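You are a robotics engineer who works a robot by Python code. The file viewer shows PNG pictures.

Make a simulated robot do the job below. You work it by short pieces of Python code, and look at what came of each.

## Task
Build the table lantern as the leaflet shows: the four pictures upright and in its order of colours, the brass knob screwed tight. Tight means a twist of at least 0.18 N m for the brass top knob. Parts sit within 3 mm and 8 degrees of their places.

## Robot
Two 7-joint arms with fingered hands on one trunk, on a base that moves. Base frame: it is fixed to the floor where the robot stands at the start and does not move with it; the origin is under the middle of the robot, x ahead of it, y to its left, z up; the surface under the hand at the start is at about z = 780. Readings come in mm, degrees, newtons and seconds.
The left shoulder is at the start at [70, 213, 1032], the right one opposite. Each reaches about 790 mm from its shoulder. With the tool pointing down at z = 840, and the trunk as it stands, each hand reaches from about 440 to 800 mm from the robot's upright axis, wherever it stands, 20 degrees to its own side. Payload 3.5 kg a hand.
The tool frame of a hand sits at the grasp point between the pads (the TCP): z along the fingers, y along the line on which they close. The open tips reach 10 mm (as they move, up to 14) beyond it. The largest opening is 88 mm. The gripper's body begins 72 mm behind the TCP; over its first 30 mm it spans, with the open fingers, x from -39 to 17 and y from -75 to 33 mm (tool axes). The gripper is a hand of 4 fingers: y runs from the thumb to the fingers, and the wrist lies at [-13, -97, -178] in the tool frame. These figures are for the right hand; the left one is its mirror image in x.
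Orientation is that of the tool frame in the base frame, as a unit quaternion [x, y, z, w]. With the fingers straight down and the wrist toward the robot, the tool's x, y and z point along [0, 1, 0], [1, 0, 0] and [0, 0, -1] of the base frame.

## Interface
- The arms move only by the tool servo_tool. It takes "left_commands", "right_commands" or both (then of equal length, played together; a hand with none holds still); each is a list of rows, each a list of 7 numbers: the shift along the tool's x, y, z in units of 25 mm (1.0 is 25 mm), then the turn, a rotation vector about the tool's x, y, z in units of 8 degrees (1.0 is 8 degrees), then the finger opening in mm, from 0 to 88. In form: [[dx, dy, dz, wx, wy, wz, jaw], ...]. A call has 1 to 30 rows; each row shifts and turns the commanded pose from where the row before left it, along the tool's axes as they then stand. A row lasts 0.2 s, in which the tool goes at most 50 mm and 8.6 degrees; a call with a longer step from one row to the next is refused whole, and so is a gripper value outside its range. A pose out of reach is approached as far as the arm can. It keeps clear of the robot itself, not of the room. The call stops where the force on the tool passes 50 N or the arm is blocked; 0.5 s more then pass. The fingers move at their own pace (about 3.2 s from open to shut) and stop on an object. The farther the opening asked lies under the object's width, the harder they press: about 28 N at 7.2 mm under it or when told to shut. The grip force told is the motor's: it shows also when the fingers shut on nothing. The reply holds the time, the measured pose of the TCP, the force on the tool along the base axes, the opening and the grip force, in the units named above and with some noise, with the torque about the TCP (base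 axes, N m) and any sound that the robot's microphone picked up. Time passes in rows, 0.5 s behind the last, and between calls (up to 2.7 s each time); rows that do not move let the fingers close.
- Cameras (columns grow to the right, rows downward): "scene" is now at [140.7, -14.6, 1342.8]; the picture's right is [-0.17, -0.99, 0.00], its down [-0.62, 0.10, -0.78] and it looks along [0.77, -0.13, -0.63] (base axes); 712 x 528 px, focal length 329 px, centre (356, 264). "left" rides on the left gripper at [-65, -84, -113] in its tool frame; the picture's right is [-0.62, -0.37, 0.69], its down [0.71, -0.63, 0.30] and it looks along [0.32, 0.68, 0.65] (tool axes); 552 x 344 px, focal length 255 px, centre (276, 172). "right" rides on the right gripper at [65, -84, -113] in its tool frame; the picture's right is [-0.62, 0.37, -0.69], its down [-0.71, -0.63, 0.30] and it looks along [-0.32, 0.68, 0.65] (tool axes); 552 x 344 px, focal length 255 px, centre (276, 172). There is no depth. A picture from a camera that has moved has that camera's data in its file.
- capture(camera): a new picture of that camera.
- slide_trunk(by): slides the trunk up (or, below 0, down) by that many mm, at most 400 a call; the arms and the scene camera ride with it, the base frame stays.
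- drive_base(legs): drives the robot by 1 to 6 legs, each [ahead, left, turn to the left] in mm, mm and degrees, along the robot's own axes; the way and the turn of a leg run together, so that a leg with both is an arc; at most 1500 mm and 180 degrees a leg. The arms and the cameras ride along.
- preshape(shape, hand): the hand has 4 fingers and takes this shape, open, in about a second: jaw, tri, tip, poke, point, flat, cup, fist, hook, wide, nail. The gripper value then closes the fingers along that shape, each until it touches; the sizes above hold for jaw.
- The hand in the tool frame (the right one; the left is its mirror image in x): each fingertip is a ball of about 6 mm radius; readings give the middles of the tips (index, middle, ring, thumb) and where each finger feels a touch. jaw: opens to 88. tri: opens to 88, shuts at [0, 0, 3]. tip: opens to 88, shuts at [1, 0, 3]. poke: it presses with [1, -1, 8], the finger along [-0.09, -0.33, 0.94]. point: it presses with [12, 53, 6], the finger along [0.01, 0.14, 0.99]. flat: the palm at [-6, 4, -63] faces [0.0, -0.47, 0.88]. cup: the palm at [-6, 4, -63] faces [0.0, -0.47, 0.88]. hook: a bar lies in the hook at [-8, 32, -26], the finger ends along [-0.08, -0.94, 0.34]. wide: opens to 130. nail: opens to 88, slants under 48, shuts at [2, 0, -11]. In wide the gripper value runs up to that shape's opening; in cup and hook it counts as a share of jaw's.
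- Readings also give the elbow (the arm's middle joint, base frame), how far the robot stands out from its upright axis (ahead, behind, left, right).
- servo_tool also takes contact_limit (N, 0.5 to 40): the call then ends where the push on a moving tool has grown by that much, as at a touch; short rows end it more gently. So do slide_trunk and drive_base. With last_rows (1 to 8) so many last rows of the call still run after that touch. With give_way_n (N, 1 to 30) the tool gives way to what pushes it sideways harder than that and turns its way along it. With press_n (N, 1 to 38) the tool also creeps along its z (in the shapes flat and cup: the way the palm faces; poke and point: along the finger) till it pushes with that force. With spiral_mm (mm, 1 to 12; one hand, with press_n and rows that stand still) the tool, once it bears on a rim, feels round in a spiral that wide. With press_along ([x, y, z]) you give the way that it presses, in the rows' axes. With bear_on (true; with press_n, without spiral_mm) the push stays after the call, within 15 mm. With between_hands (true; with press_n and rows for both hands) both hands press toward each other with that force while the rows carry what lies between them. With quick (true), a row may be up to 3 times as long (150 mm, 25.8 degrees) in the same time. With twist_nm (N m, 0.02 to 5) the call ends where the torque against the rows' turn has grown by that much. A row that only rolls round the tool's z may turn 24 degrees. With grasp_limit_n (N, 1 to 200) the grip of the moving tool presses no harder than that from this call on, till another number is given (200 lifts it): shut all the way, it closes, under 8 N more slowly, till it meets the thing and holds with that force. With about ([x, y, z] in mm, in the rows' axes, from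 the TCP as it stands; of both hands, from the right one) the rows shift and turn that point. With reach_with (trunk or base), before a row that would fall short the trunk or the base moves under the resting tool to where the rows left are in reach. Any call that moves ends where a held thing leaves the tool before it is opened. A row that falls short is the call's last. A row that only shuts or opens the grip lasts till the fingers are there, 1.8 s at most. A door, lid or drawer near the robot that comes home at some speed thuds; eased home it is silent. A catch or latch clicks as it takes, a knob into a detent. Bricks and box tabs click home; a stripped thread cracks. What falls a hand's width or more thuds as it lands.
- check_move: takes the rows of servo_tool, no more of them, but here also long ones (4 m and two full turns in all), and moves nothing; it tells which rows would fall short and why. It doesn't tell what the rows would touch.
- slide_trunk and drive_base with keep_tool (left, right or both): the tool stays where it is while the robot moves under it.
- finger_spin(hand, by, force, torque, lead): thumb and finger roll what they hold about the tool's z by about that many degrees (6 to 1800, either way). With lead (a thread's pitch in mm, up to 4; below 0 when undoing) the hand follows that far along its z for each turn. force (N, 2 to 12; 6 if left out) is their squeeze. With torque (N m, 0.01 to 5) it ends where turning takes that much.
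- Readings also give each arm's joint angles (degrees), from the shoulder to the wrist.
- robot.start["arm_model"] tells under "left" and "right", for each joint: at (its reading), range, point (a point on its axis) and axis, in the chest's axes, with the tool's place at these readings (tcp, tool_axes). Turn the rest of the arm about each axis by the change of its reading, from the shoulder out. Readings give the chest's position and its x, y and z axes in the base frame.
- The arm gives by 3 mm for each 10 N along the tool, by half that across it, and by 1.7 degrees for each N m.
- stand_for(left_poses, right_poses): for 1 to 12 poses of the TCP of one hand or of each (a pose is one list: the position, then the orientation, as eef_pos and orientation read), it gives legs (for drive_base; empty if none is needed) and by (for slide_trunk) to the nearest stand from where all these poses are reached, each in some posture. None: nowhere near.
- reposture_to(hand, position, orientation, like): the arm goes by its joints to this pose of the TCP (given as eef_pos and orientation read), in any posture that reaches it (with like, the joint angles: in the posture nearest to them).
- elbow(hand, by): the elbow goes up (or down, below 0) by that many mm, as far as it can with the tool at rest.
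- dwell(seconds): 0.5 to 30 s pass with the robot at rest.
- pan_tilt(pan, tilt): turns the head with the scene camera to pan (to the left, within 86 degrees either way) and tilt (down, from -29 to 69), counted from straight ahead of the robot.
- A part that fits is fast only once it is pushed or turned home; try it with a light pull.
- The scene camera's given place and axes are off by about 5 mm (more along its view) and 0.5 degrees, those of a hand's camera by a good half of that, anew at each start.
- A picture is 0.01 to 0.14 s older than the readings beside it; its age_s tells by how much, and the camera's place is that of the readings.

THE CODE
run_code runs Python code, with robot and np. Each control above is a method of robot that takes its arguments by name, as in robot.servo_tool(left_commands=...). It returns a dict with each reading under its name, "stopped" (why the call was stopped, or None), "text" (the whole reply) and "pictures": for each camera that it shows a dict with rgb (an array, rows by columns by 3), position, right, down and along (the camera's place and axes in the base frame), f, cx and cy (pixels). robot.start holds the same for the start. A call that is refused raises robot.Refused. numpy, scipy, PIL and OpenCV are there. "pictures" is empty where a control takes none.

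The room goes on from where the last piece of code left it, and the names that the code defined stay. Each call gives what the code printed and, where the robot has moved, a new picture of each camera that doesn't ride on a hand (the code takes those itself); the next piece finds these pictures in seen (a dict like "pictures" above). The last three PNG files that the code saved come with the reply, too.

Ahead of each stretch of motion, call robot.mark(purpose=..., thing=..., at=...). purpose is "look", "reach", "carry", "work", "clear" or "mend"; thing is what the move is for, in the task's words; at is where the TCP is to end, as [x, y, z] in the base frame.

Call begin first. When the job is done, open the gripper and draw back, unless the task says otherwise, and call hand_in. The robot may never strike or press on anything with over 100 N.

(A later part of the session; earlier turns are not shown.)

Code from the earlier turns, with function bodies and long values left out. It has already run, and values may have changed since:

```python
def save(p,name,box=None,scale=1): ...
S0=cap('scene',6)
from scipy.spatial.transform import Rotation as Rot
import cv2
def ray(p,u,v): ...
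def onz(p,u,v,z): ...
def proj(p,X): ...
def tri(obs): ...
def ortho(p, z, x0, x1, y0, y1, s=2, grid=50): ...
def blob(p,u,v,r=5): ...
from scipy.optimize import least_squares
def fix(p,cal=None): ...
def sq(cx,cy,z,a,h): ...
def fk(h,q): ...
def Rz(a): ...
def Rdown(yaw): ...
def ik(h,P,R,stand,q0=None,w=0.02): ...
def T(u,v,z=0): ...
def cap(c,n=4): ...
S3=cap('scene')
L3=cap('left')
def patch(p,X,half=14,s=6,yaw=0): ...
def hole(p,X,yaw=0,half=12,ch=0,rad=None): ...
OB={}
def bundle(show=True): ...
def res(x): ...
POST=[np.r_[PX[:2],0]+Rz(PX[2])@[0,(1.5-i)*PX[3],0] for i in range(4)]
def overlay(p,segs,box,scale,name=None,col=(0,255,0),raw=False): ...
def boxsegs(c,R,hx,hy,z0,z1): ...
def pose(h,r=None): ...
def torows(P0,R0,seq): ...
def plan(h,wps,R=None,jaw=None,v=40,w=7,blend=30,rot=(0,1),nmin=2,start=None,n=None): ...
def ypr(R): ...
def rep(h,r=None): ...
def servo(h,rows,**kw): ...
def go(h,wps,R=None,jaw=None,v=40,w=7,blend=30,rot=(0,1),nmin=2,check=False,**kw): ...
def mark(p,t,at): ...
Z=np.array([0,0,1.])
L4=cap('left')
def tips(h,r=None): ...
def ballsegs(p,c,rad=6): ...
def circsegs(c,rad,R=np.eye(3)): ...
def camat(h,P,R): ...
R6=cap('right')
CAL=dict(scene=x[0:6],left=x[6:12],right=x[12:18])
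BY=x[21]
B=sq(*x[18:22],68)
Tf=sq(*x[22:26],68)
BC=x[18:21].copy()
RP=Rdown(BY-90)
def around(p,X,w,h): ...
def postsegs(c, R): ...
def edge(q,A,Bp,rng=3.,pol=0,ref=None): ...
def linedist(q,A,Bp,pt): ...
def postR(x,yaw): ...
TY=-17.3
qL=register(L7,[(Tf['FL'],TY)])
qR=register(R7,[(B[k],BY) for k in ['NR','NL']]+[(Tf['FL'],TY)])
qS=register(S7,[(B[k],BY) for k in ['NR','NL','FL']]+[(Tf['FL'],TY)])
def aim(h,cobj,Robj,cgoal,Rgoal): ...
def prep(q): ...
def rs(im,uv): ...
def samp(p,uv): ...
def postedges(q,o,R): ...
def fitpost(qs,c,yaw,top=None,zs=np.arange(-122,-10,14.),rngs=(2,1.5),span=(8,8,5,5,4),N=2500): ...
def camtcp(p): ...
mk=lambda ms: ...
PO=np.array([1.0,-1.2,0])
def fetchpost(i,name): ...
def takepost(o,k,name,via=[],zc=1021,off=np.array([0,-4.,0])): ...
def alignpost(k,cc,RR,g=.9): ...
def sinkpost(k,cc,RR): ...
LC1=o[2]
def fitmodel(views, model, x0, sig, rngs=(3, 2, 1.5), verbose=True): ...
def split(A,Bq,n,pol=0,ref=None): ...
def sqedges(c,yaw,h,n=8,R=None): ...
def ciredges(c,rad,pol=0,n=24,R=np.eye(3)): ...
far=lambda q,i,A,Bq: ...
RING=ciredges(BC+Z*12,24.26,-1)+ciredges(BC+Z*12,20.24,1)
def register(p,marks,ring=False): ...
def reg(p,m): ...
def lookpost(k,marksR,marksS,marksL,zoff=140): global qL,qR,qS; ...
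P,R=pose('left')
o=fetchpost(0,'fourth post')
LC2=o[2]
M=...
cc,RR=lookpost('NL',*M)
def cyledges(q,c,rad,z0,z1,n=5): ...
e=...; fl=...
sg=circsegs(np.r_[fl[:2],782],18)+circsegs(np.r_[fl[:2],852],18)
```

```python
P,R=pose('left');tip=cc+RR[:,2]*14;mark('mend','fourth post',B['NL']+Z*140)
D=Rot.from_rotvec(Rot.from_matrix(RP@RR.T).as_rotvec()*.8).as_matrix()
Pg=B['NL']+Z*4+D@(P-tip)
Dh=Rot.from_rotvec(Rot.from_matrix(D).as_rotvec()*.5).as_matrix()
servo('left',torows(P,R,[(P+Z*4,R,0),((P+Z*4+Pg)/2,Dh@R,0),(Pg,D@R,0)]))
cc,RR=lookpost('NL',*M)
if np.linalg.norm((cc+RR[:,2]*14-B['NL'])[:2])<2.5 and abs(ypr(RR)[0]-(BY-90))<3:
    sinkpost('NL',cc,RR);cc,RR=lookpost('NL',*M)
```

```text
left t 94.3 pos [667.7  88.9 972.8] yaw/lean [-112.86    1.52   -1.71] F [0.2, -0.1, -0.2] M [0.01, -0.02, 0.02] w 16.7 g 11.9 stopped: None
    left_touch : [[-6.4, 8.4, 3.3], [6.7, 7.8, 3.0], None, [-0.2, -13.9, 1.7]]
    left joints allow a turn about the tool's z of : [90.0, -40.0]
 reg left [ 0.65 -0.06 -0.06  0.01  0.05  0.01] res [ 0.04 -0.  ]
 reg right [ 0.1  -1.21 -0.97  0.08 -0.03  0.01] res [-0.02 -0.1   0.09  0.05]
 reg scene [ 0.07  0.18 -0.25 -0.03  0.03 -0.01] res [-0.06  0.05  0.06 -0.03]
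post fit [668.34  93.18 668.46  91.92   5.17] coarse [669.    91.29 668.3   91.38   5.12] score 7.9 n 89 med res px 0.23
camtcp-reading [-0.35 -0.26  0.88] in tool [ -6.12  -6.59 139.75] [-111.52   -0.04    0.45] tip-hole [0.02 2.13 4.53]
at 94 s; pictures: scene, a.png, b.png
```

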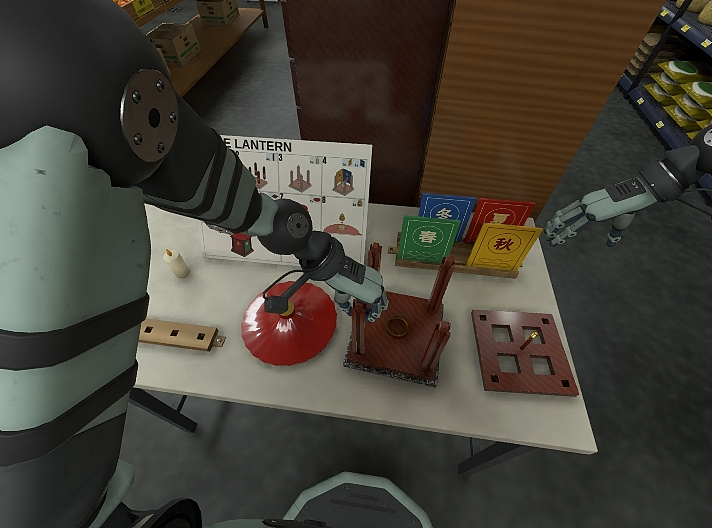

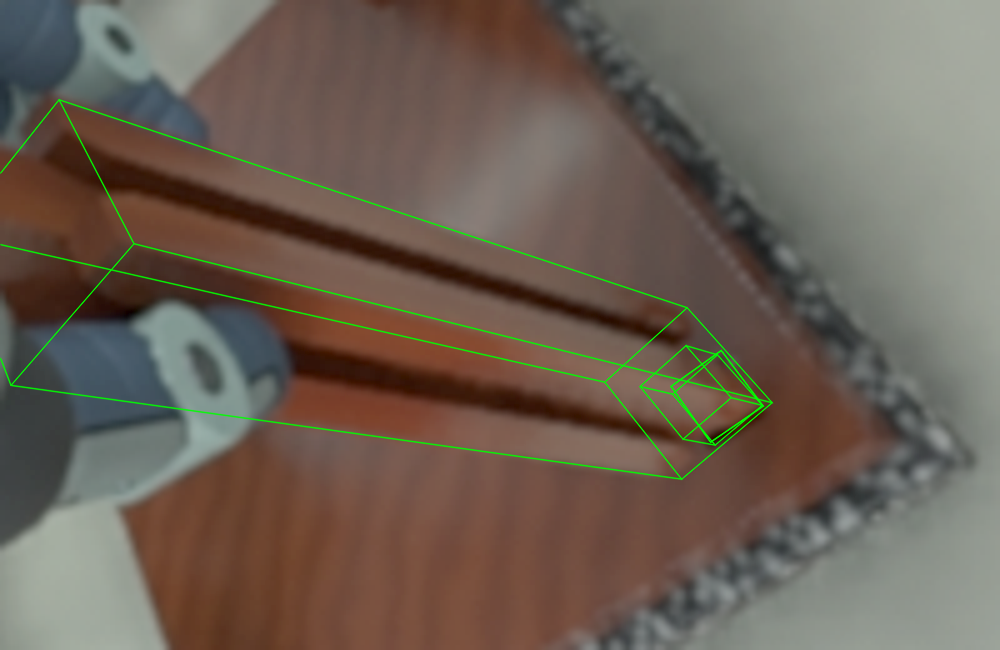

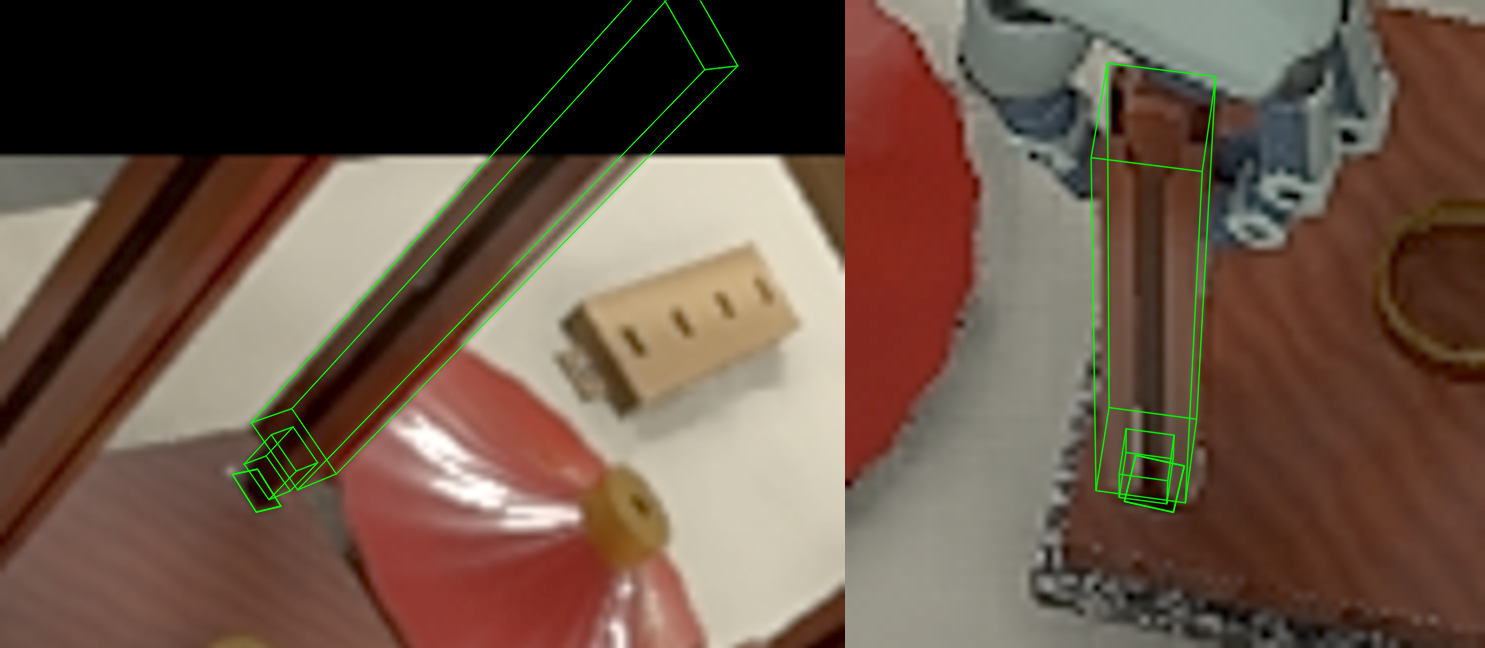

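```python
P,R=pose('left');top=P+R@[0,-3,-20]
def lateral(q,X,c):
    d=X-q['position'];d[2]=0;d/=np.linalg.norm(d);n=np.cross(Z,d);return n[:2],(c-X)@n
for qs in ([qL],[qR],[qS],[qR,qS],[qL,qS]):
    c2,R2_=fitpost(qs,cc,BY-90+4,top,span=(4,4,3,3,3),N=800)
    t=c2+R2_[:,2]*14
    print([q['cam'] for q in qs],t-B['NL'],ypr(R2_),[lateral(q,B['NL'],t) for q in qs])
overlay(qL,[e[:2] for e in sqedges(BC,BY,87.4)+RING+sqedges((Tf['NL']+Tf['FR'])/2,TY,87.4)],(200,0,552,344),3.5,'a.png',raw=True);
```

```text
post fit [669.35  90.86 668.17  92.6    1.09] coarse [670.28  87.7  666.84  96.45   0.05] score 3.47 n 42 med res px 0.16
['left'] [ 1.14 -0.45  4.53] [-111.6     0.42   -0.62] [(array([0.96, 0.29]), np.float64(0.960594727628407))]
post fit [672.67 125.09 667.82  93.88   1.61] coarse [668.82  97.52 666.67  85.74   1.79] score 3.11 n 26 med res px 0.08
['right'] [ 4.77 36.61  4.79] [-111.54    1.7    10.96] [(array([-0.99,  0.14]), np.float64(0.48443936441307056))]
post fit [665.48  92.44 666.35  92.28   7.62] coarse [666.4   91.76 670.81  91.61   4.33] score 2.23 n 31 med res px 0.13
['scene'] [-2.91  1.3   4.53] [-105.07   -0.31    0.06] [(array([0.25, 0.97]), np.float64(0.5359483055301351))]
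post fit [667.63  91.35 667.34  91.99   4.15] coarse [667.71  91.35 667.36  92.43   4.13] score 5.35 n 60 med res px 0.22
['right', 'scene'] [-0.66  0.14  4.53] [-108.54    0.1    -0.23] [(array([-0.99,  0.14]), np.float64(0.6703735529984038)), (array([0.25, 0.97]), np.float64(-0.03204830819630611))]
post fit [669.55  90.57 668.54  92.71   3.84] coarse [669.61  90.81 668.67  92.03   3.63] score 5.65 n 70 med res px 0.19
['left', 'scene'] [ 1.33 -0.77  4.53] [-108.85    0.36   -0.77] [(array([0.96, 0.29]), np.float64(1.0418953803215183)), (array([0.25, 0.97]), np.float64(-0.4179860790933284))]
at 94 s; pictures: a.png
```

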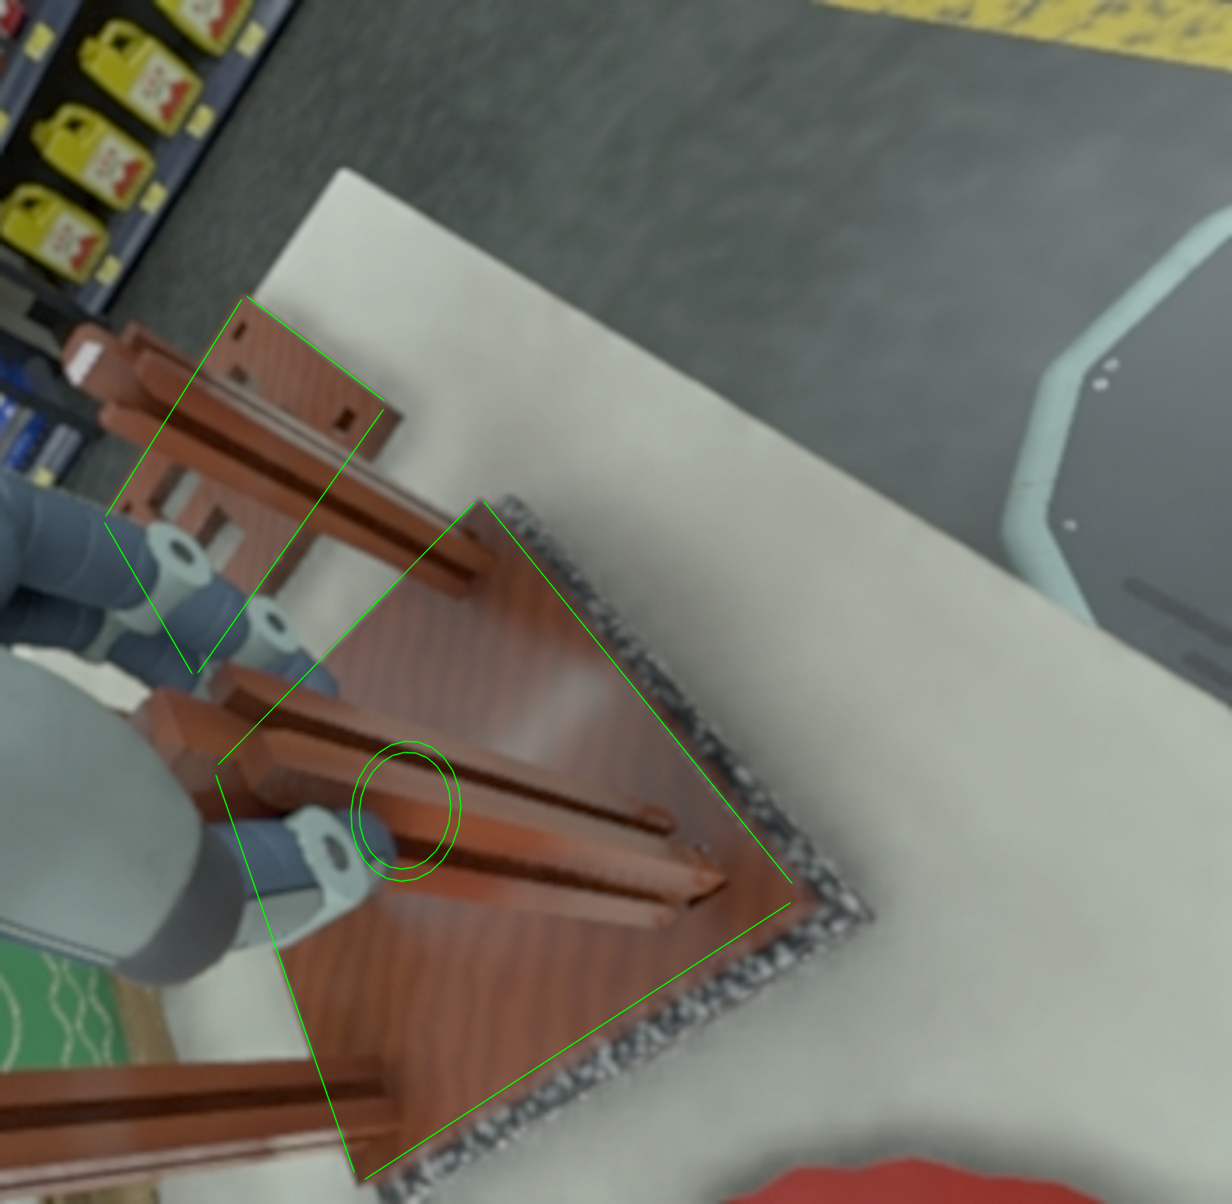

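```python
P,R=pose('left');D=Rz(-4);ax=B['NL'];P1=ax+D@(P-ax)
seq=[(P1-Z*.5,D@R,0),(P1-Z*2,D@R,0)]+[(P1-Z*(2+3*i),D@R,0) for i in range(1,9)]
r=servo('left',torows(P,R,seq),contact_limit=6)
cc,RR=lookpost('NL',[],M[1],M[2])
```

```text
left t 96.8 pos [668.8  88.3 954.3] yaw/lean [-116.87    1.27   -2.07] F [0.2, 0.3, 1.6] M [0.03, 0.0, 0.01] w 17.0 g 12.5 stopped: stopped in row 10 (left hand): the force on the tool changed by as much as was asked; the commanded pose now lies on the row's line, as far along as the tool got
    left_touch : [[-6.9, 8.4, 2.8], [6.7, 8.3, 3.3], None, [0.1, -13.7, 2.5]]
    left joints allow a turn about the tool's z of : [80.0, -40.0]
    stopped in row 10 (left hand) : the force on the tool changed by as much as was asked; the commanded pose now lies on the row's line, as far along as the tool got
 reg left [-0.47  0.66  0.12 -0.05 -0.04 -0.  ] res [-0.03  0.04]
 reg scene [ 0.17  0.21 -0.2  -0.03  0.03 -0.01] res [-0.01  0.05  0.02 -0.04]
post fit [669.52  91.06 668.57  92.63   5.  ] coarse [669.64  91.59 669.06  91.39   6.35] score 5.34 n 66 med res px 0.18
camtcp-reading [-3.08 -0.01  0.52] in tool [ -5.67  -5.9  139.77] [-111.69    0.34   -0.56] tip-hole [  1.29  -0.23 -13.97]
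at 97 s; pictures: scene, a.png, b.png
```

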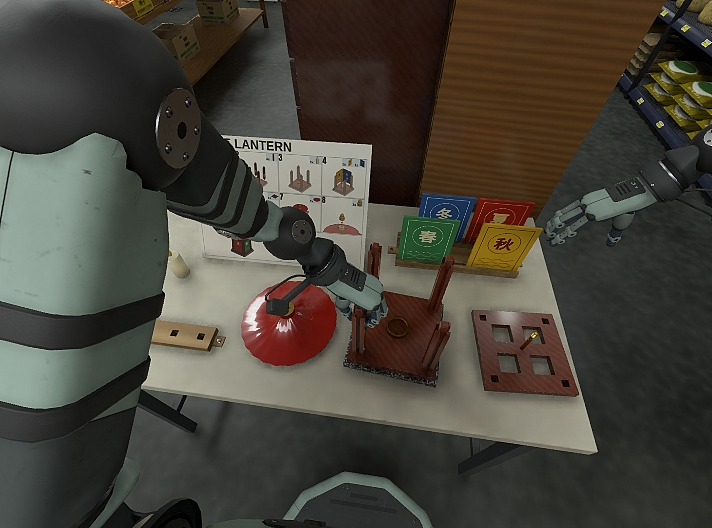

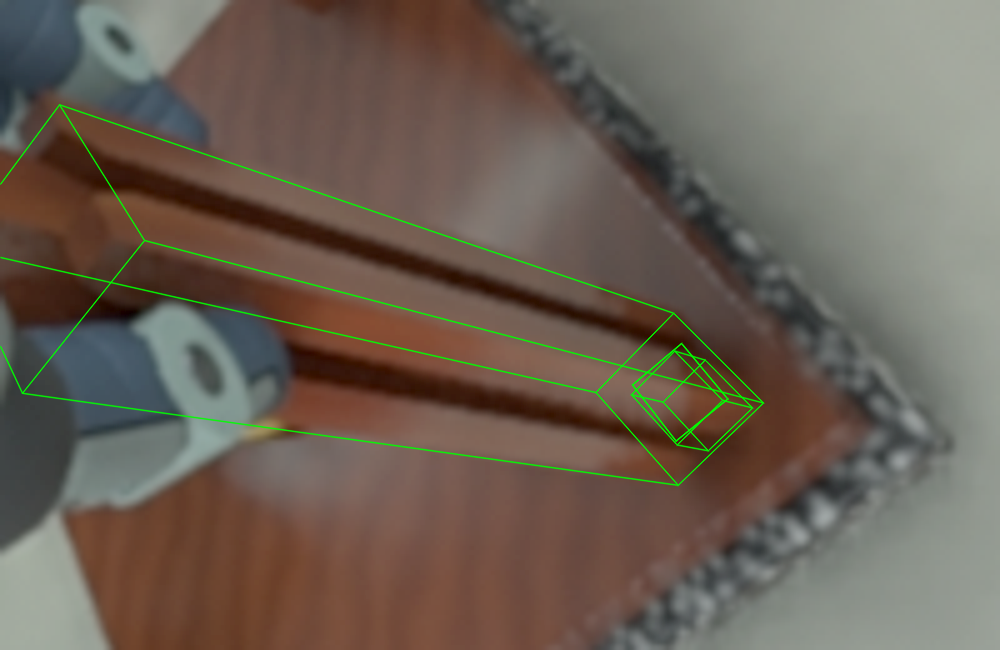

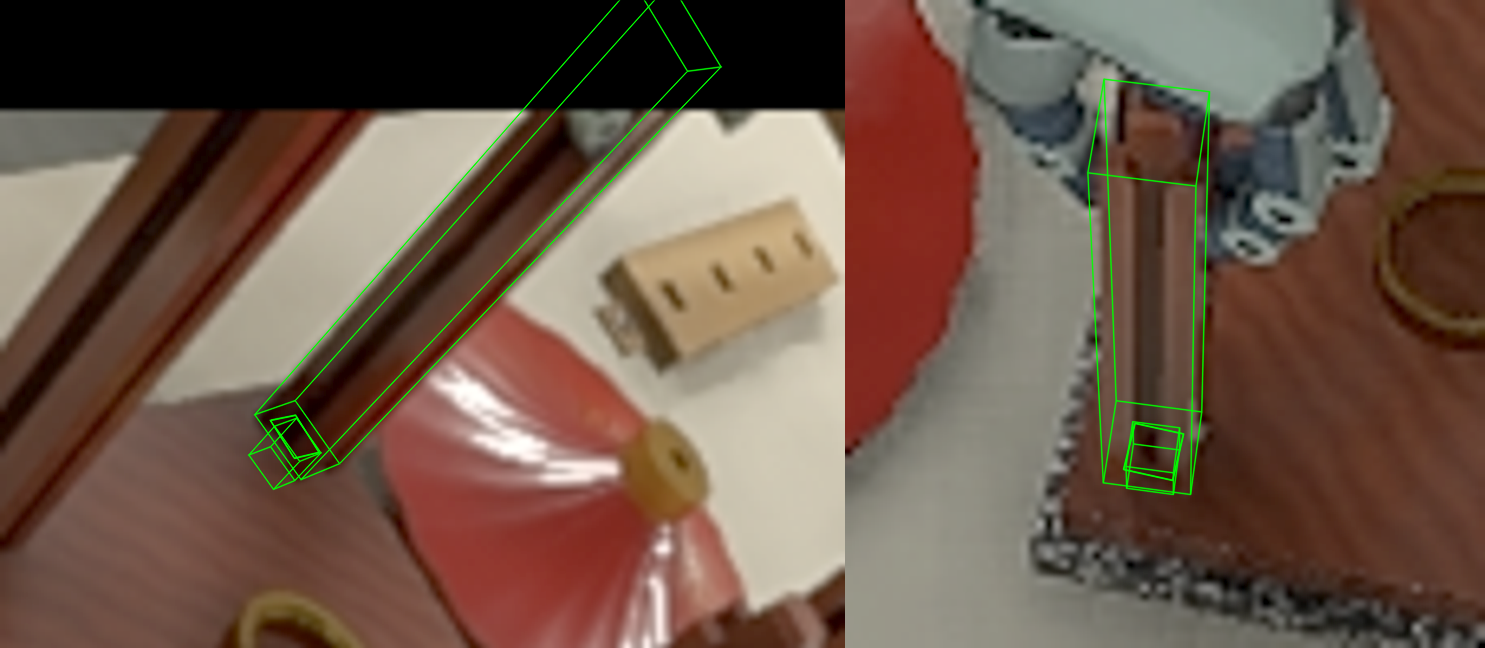

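```python
P,R=pose('left');mark('clear','fourth post',P+Z*70)
r=servo('left',[[0,0,0,0,0,0,42]])
CD=np.array([986,467.5,0]);P,R=pose('left')
mark('reach','candle',CD+Z*841)
W=[np.r_[P[:2],1045],CD+T(-60,-30,1010),CD+Z*950,CD+Z*900]
rows=plan('left',W,Rdown(-25),58,w=8,blend=30,rot=(.1,.85))
t=robot.check_move(left_commands=rows)['text'].split('\n')[0];print(len(rows),t)
print('leaflet top',[Rz(21)@tri([(fix(S3),*a),(fix(S0),*b)])[0] for a,b in [((188,133),(145+84/7,125+83/7)),((373,145),(145+1103/7,125+141/7))]])
```

```text
left t 98.4 pos [668.7  88.5 953.9] yaw/lean [-116.87    1.27   -2.07] F [-0.5, 0.3, 0.4] M [0.03, -0.03, -0.04] w 41.6 g 0.0 stopped: None
    left_mean force : [0.05, 0.09, 0.73]
    right_mean force : [0.12, 0.15, -0.05]
    left joints allow a turn about the tool's z of : [80.0, -40.0]
19 every row is in reach
leaflet top [array([ 958.6 ,  764.15, 1044.35]), array([ 965.25,  343.07, 1044.63])]
at 98 s; pictures: scene
```

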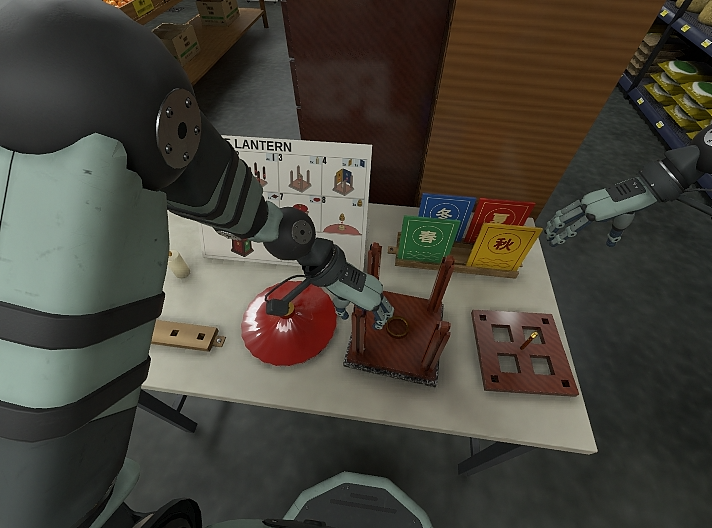

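```python
r=servo('left',rows)
L9=cap('left');S9=cap('scene');R9=cap('right');P,R=pose('left');print(camtcp(L9)-P)
V=[(fix(p),None) for p in (L9,LC1,LC2,L3,S3)]
def cmod(q): return lambda x: cyledges(q,np.r_[x[:2],0],x[2],786,848,4)
xc=fitmodel([V[0]],cmod(V[0][0]),[986,467.5,18],[3,3,1],rngs=(4,2,2))
sg=circsegs(np.r_[xc[:2],782],xc[2])+circsegs(np.r_[xc[:2],852],xc[2])+[(np.r_[xc[:2],852],np.r_[xc[:2],876])]
overlay(L9,sg,(235,155,435,295),7,'a.png');save(S9,'b.png',(330,220,480,400),6)
```

```text
left t 103.2 pos [985.6 468.1 900.2] yaw/lean [-25.07  -0.13  -0.22] F [0.0, 0.4, 0.4] M [-0.01, 0.01, 0.02] w 57.0 g 0.0 stopped: None
    left joints allow a turn about the tool's z of : [30.0, -120.0]
[-0.13 -1.54 -0.43]
 fit [986.  467.5  18. ] n 0 med px 0.0 sd [3. 3. 1.]
at 103 s; pictures: scene, a.png, b.png
```

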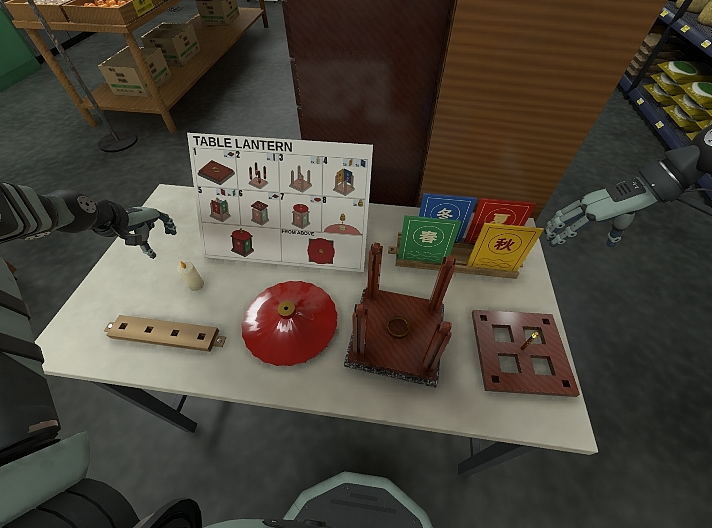

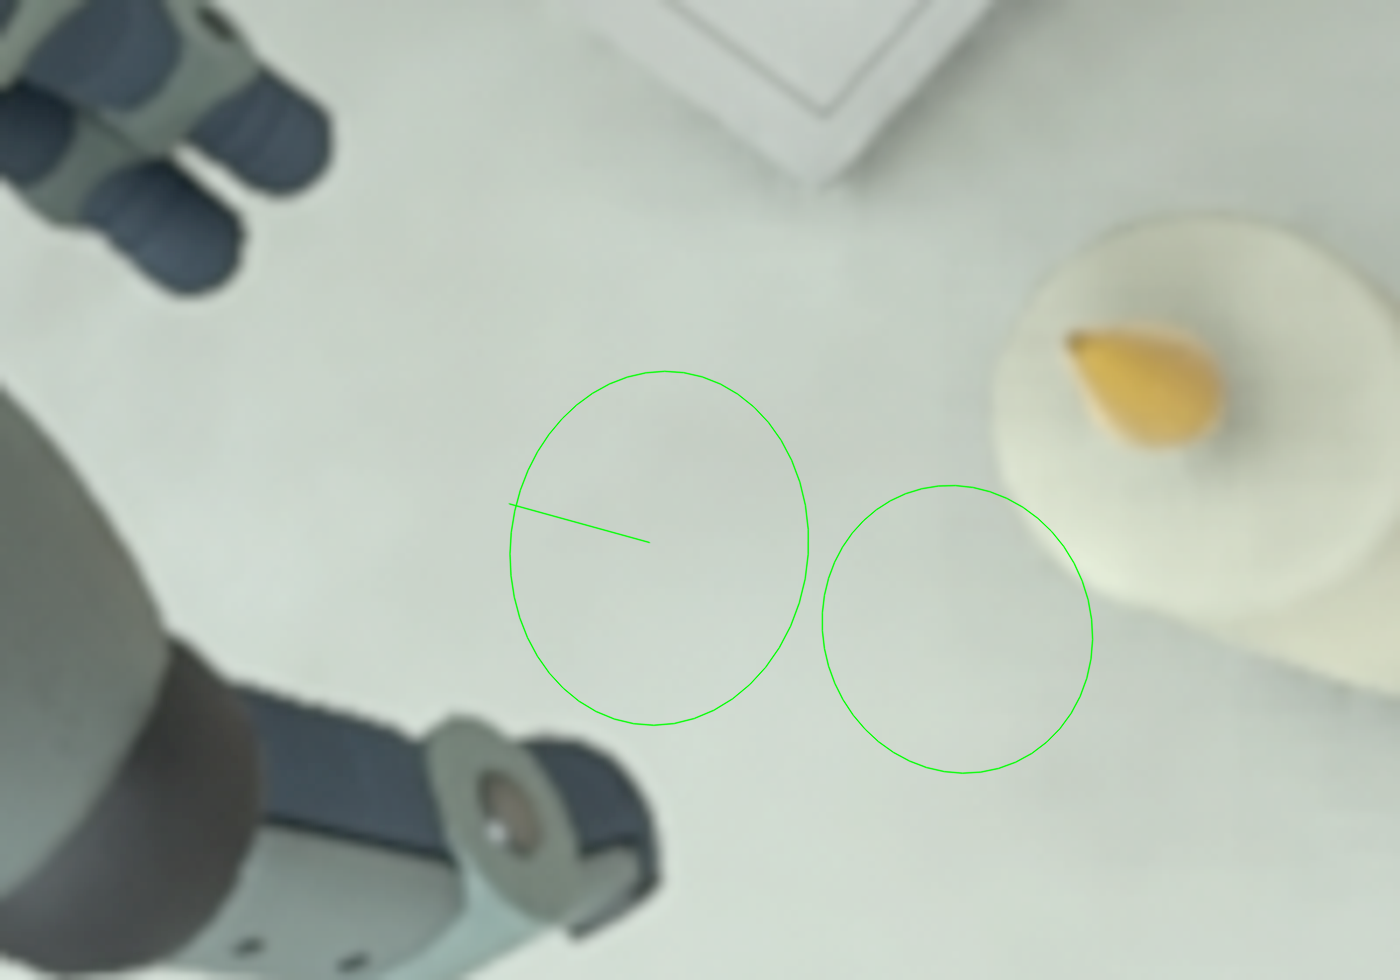

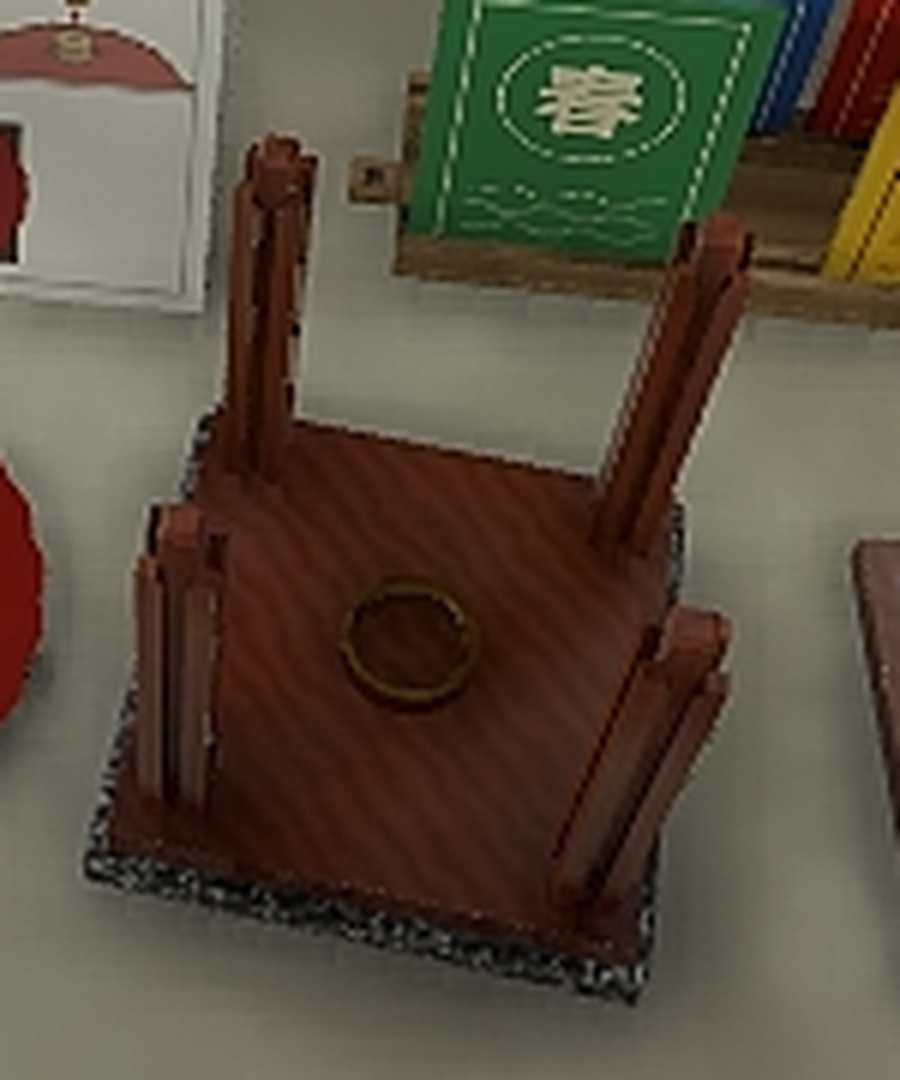

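```python
f9=onz(fix(L9),235+1066/7,155+337/7,876);print(f9,Rz(21)@f9,np.linalg.norm(f9[:2]-CD[:2]))
q9=fix(L9);qs9=reg(S9,['tNL','tFL','ring'])
xc=fitmodel([(q9,None)],lambda x:cyledges(q9,np.r_[x[:2],0],x[2],786,848,4)+ciredges(np.r_[x[:2],x[3]],x[2]),[*f9[:2],18,852],[3,3,1,1],rngs=(4,2,2))
sg=circsegs(np.r_[xc[:2],782],xc[2])+circsegs(np.r_[xc[:2],xc[3]],xc[2])+[(np.r_[xc[:2],852],np.r_[xc[:2],876])]
overlay(L9,sg,(335,155,505,295),7,'a.png')
save(np.hstack([overlay(p,sg,around(p,np.r_[xc[:2],830],50,50),12) for p in (S9,R9)]),'b.png')
d=np.abs(cv2.GaussianBlur(S9['rgb'].astype(float)-S3['rgb'],(0,0),1)).sum(2);save(np.clip(d*1.5,0,255).astype(np.uint8),'c.png',None,1.5)
```

```text
[943.97 433.62 876.  ] [725.88 743.11 876.  ] 53.98193976761525
 reg scene [ 0.47 -0.07 -0.2   0.02  0.05  0.12] res [-0.03  0.14 -0.25  0.13]
 fit [942.55 434.24  17.09 851.89] n 23 med px 0.11 sd [0.45 0.17 0.16 1.01]
at 103 s; pictures: a.png, b.png, c.png
```

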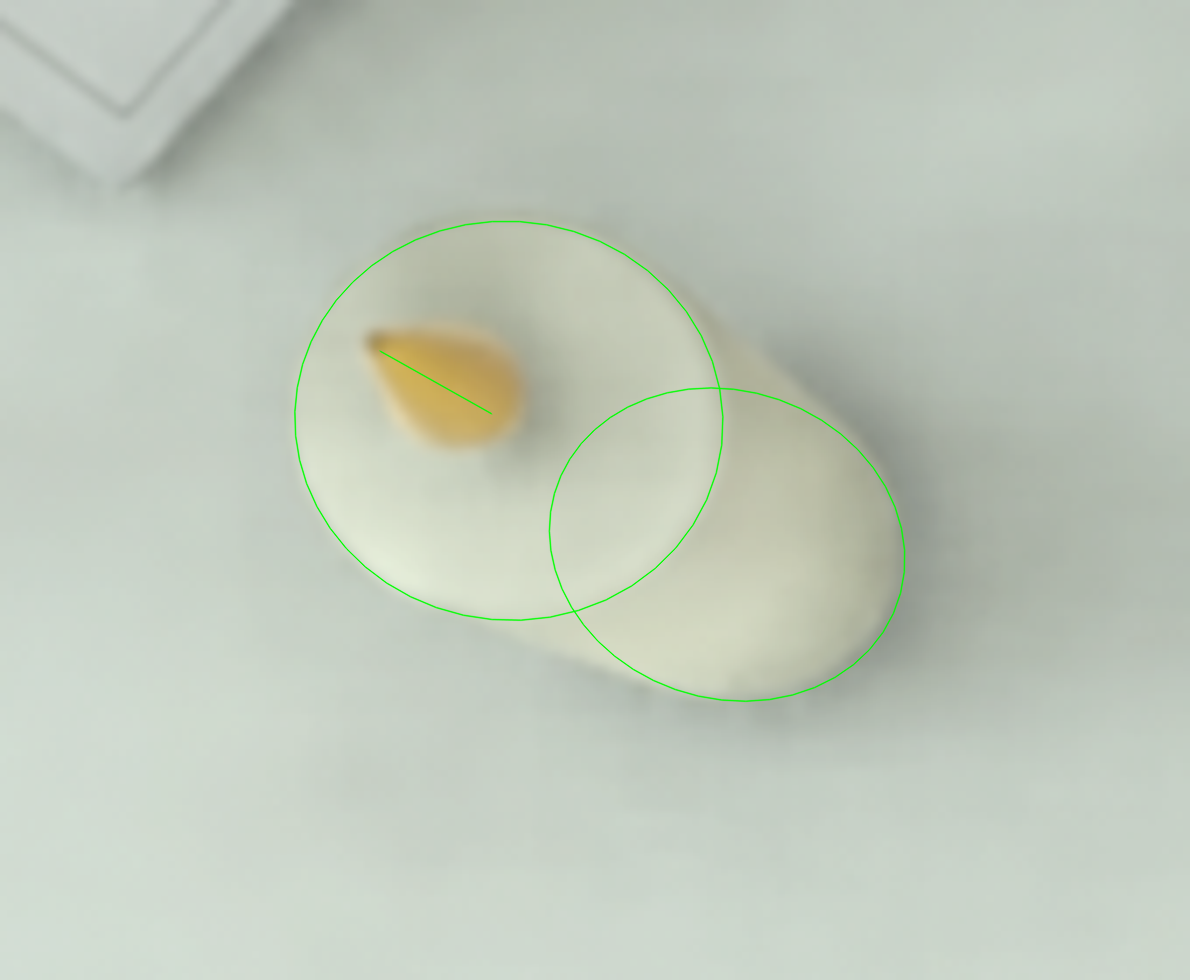

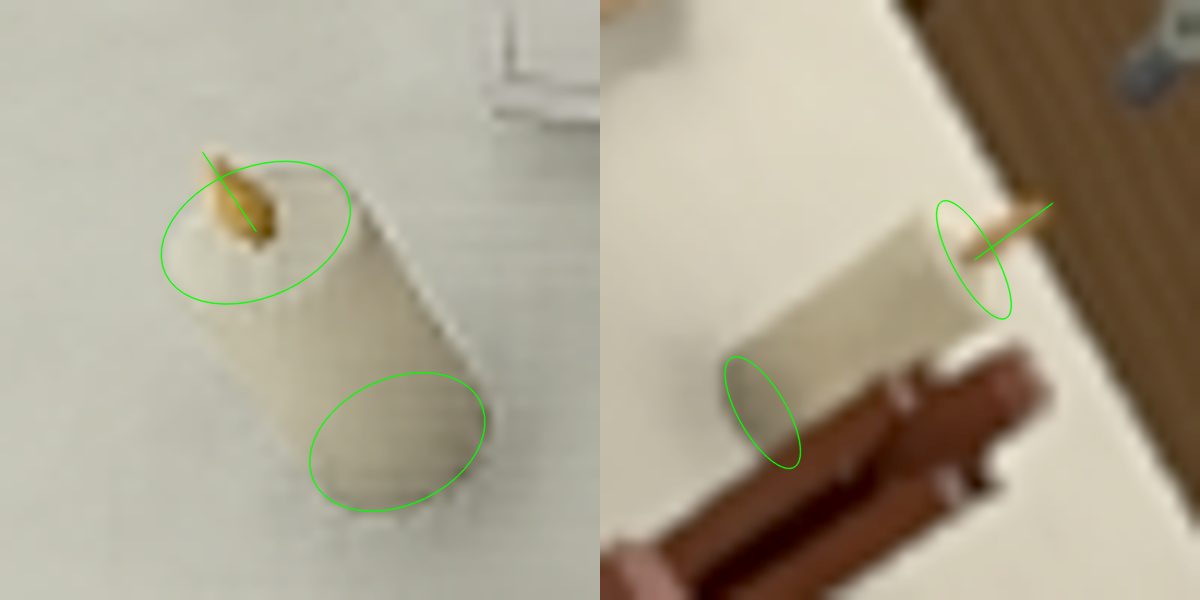

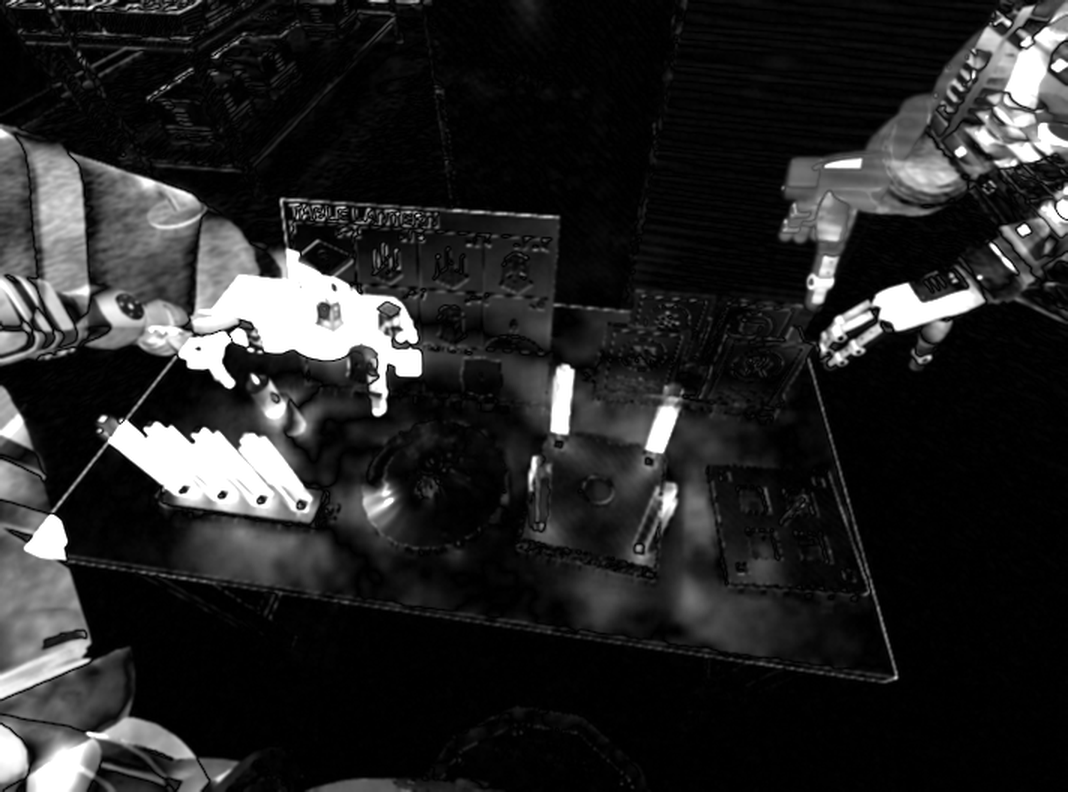

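```python
CD=np.array([942.2,434.3,0]);mark('reach','candle',CD+Z*840)
r=go('left',[CD+Z*897,CD+Z*840],Rdown(-25),56,v=20,blend=14)
La=cap('left');overlay(La,sg,(225,140,425,290),5,'a.png');print(camtcp(La))
if np.linalg.norm((camtcp(La)+pose('left')[0])[:2]/2-CD[:2])<3.5:
    r=servo('left',[[0]*7]*2,grasp_limit_n=8);print(r['left_fingertips'])
    Lb=cap('left');overlay(Lb,sg,(225,140,425,290),5,'b.png')
P,R=pose('left')
for yw in (BY-12,BY-102):
    W=[np.r_[P[:2],930],BC*[1,1,0]+Rz(BY)@[0,170,1012],np.r_[BC[:2],1012],np.r_[BC[:2],872]]
    print(yw,robot.check_move(left_commands=plan('left',W,Rdown(yw),0,rot=(.1,.7),w=8))['text'].split('\n')[0])
```

```text
left t 105.2 pos [941.4 433.3 839.2] yaw/lean [-25.16  -0.15   0.45] F [-0.1, 0.6, 0.2] M [-0.01, 0.0, 0.01] w 55.7 g 0.0 stopped: None
    left joints allow a turn about the tool's z of : [50.0, -140.0]
[940.77 433.4  840.12]
left t 107.3 pos [941.4 433.3 839.5] yaw/lean [-25.16  -0.15   0.45] F [-1.0, 0.2, -0.6] M [-0.02, -0.01, 0.03] w 29.1 g 8.0 stopped: None
    left_mean force : [-0.04, 0.02, 0.09]
    left_touch : [[-6.1, 14.8, 3.2], [5.5, 16.2, 2.6], None, [1.1, -19.0, 2.8]]
    right_mean force : [0.11, 0.04, -0.06]
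    left joints allow a turn about the tool's z of : [50.0, -140.0]
[[-6.8, 19.4, 2.9], [6.3, 20.2, 2.6], [21.2, -5.7, -50.2], [1.0, -22.7, 3.4]]
-38.690474165896035 every row is in reach
-128.69047416589603 every row is in reach
at 107 s; pictures: scene, a.png, b.png
```

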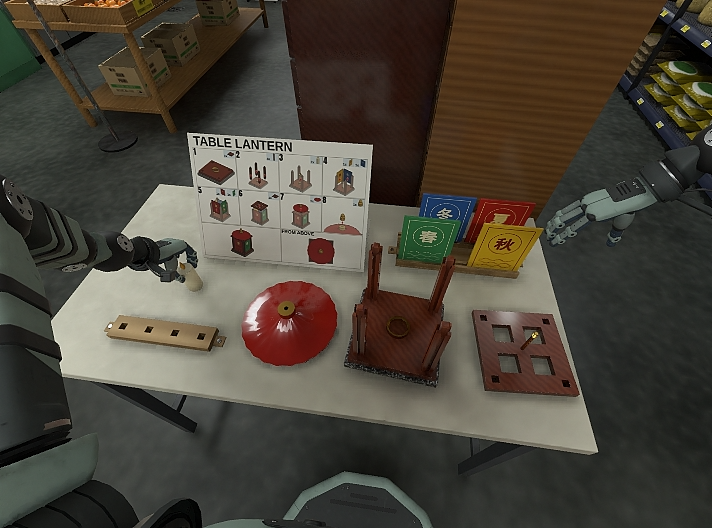

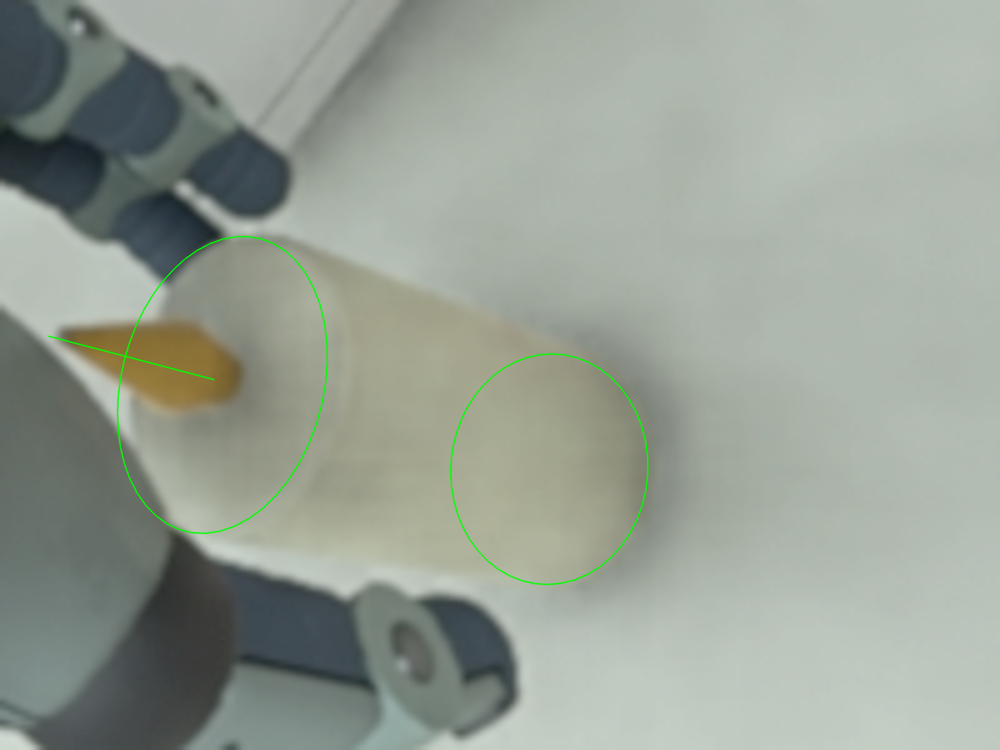

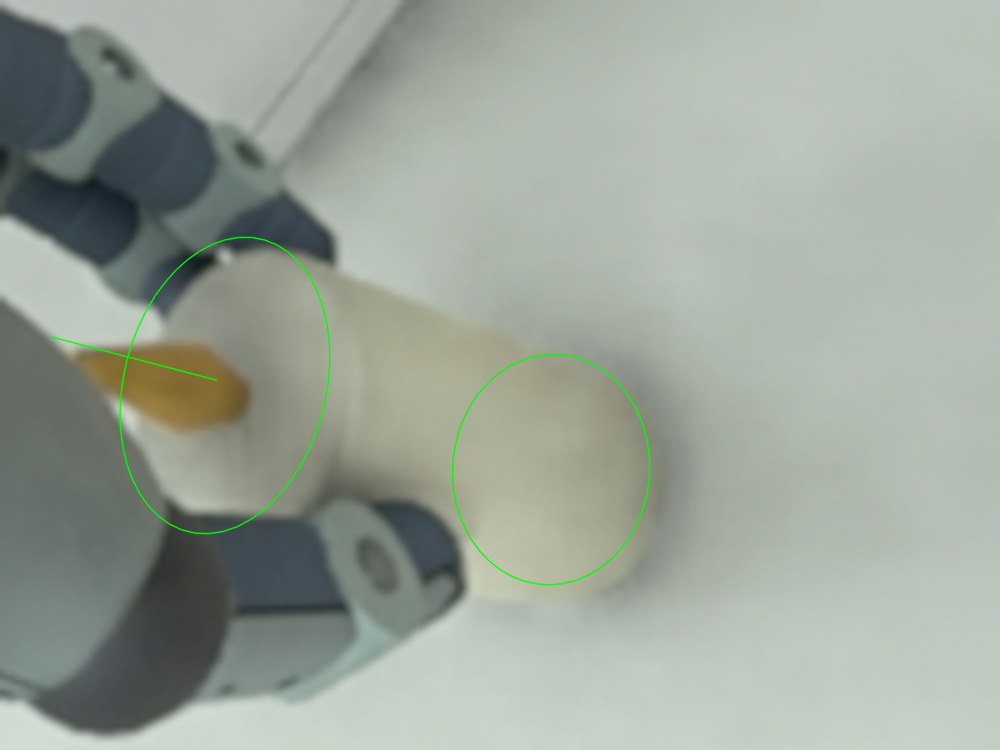

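```python
P,R=pose('left');RC=Rdown(BY-12);tg=BC-RC@[0,-1.5,0]
mark('carry','candle',np.r_[tg[:2],872])
W=[np.r_[P[:2],930],BC*[1,1,0]+Rz(BY)@[0,170,1015],np.r_[tg[:2],1015],np.r_[tg[:2],915]]
r=go('left',W,RC,0,rot=(.1,.7),w=8,blend=35)
L10=cap('left');S10=cap('scene');R10=cap('right');P,R=pose('left');print(camtcp(L10)-P,tg)
q=reg(L10,['ring'])
sg=[e[:2] for e in RING]+circsegs(P+R@[0,-1.5,58.5],18,R)+circsegs(P+R@[0,-1.5,-11],18,R)
overlay(q,sg,(150,0,552,344),3,'a.png',raw=True);save(S10,'b.png',(300,220,480,420),5);save(R10,'c.png',(130,0,400,170),5)
```

```text
left t 112.1 pos [701.5  -0.6 915.7] yaw/lean [-38.46   0.2   -0.16] F [-0.9, 0.3, -0.6] M [-0.01, 0.02, -0.01] w 27.9 g 8.4 stopped: None
    left_touch : [[-6.2, 15.0, 3.0], [6.9, 15.3, 4.7], None, [0.4, -18.2, 2.6]]
    left joints allow a turn about the tool's z of : [190.0, -10.0]
[-1.2  -1.15  1.08] [699.7   -1.08 814.3 ]
 reg left [-0.02  0.85 -0.68 -0.03  0.01  0.01] res []
at 112 s; pictures: scene, a.png, b.png, c.png
```

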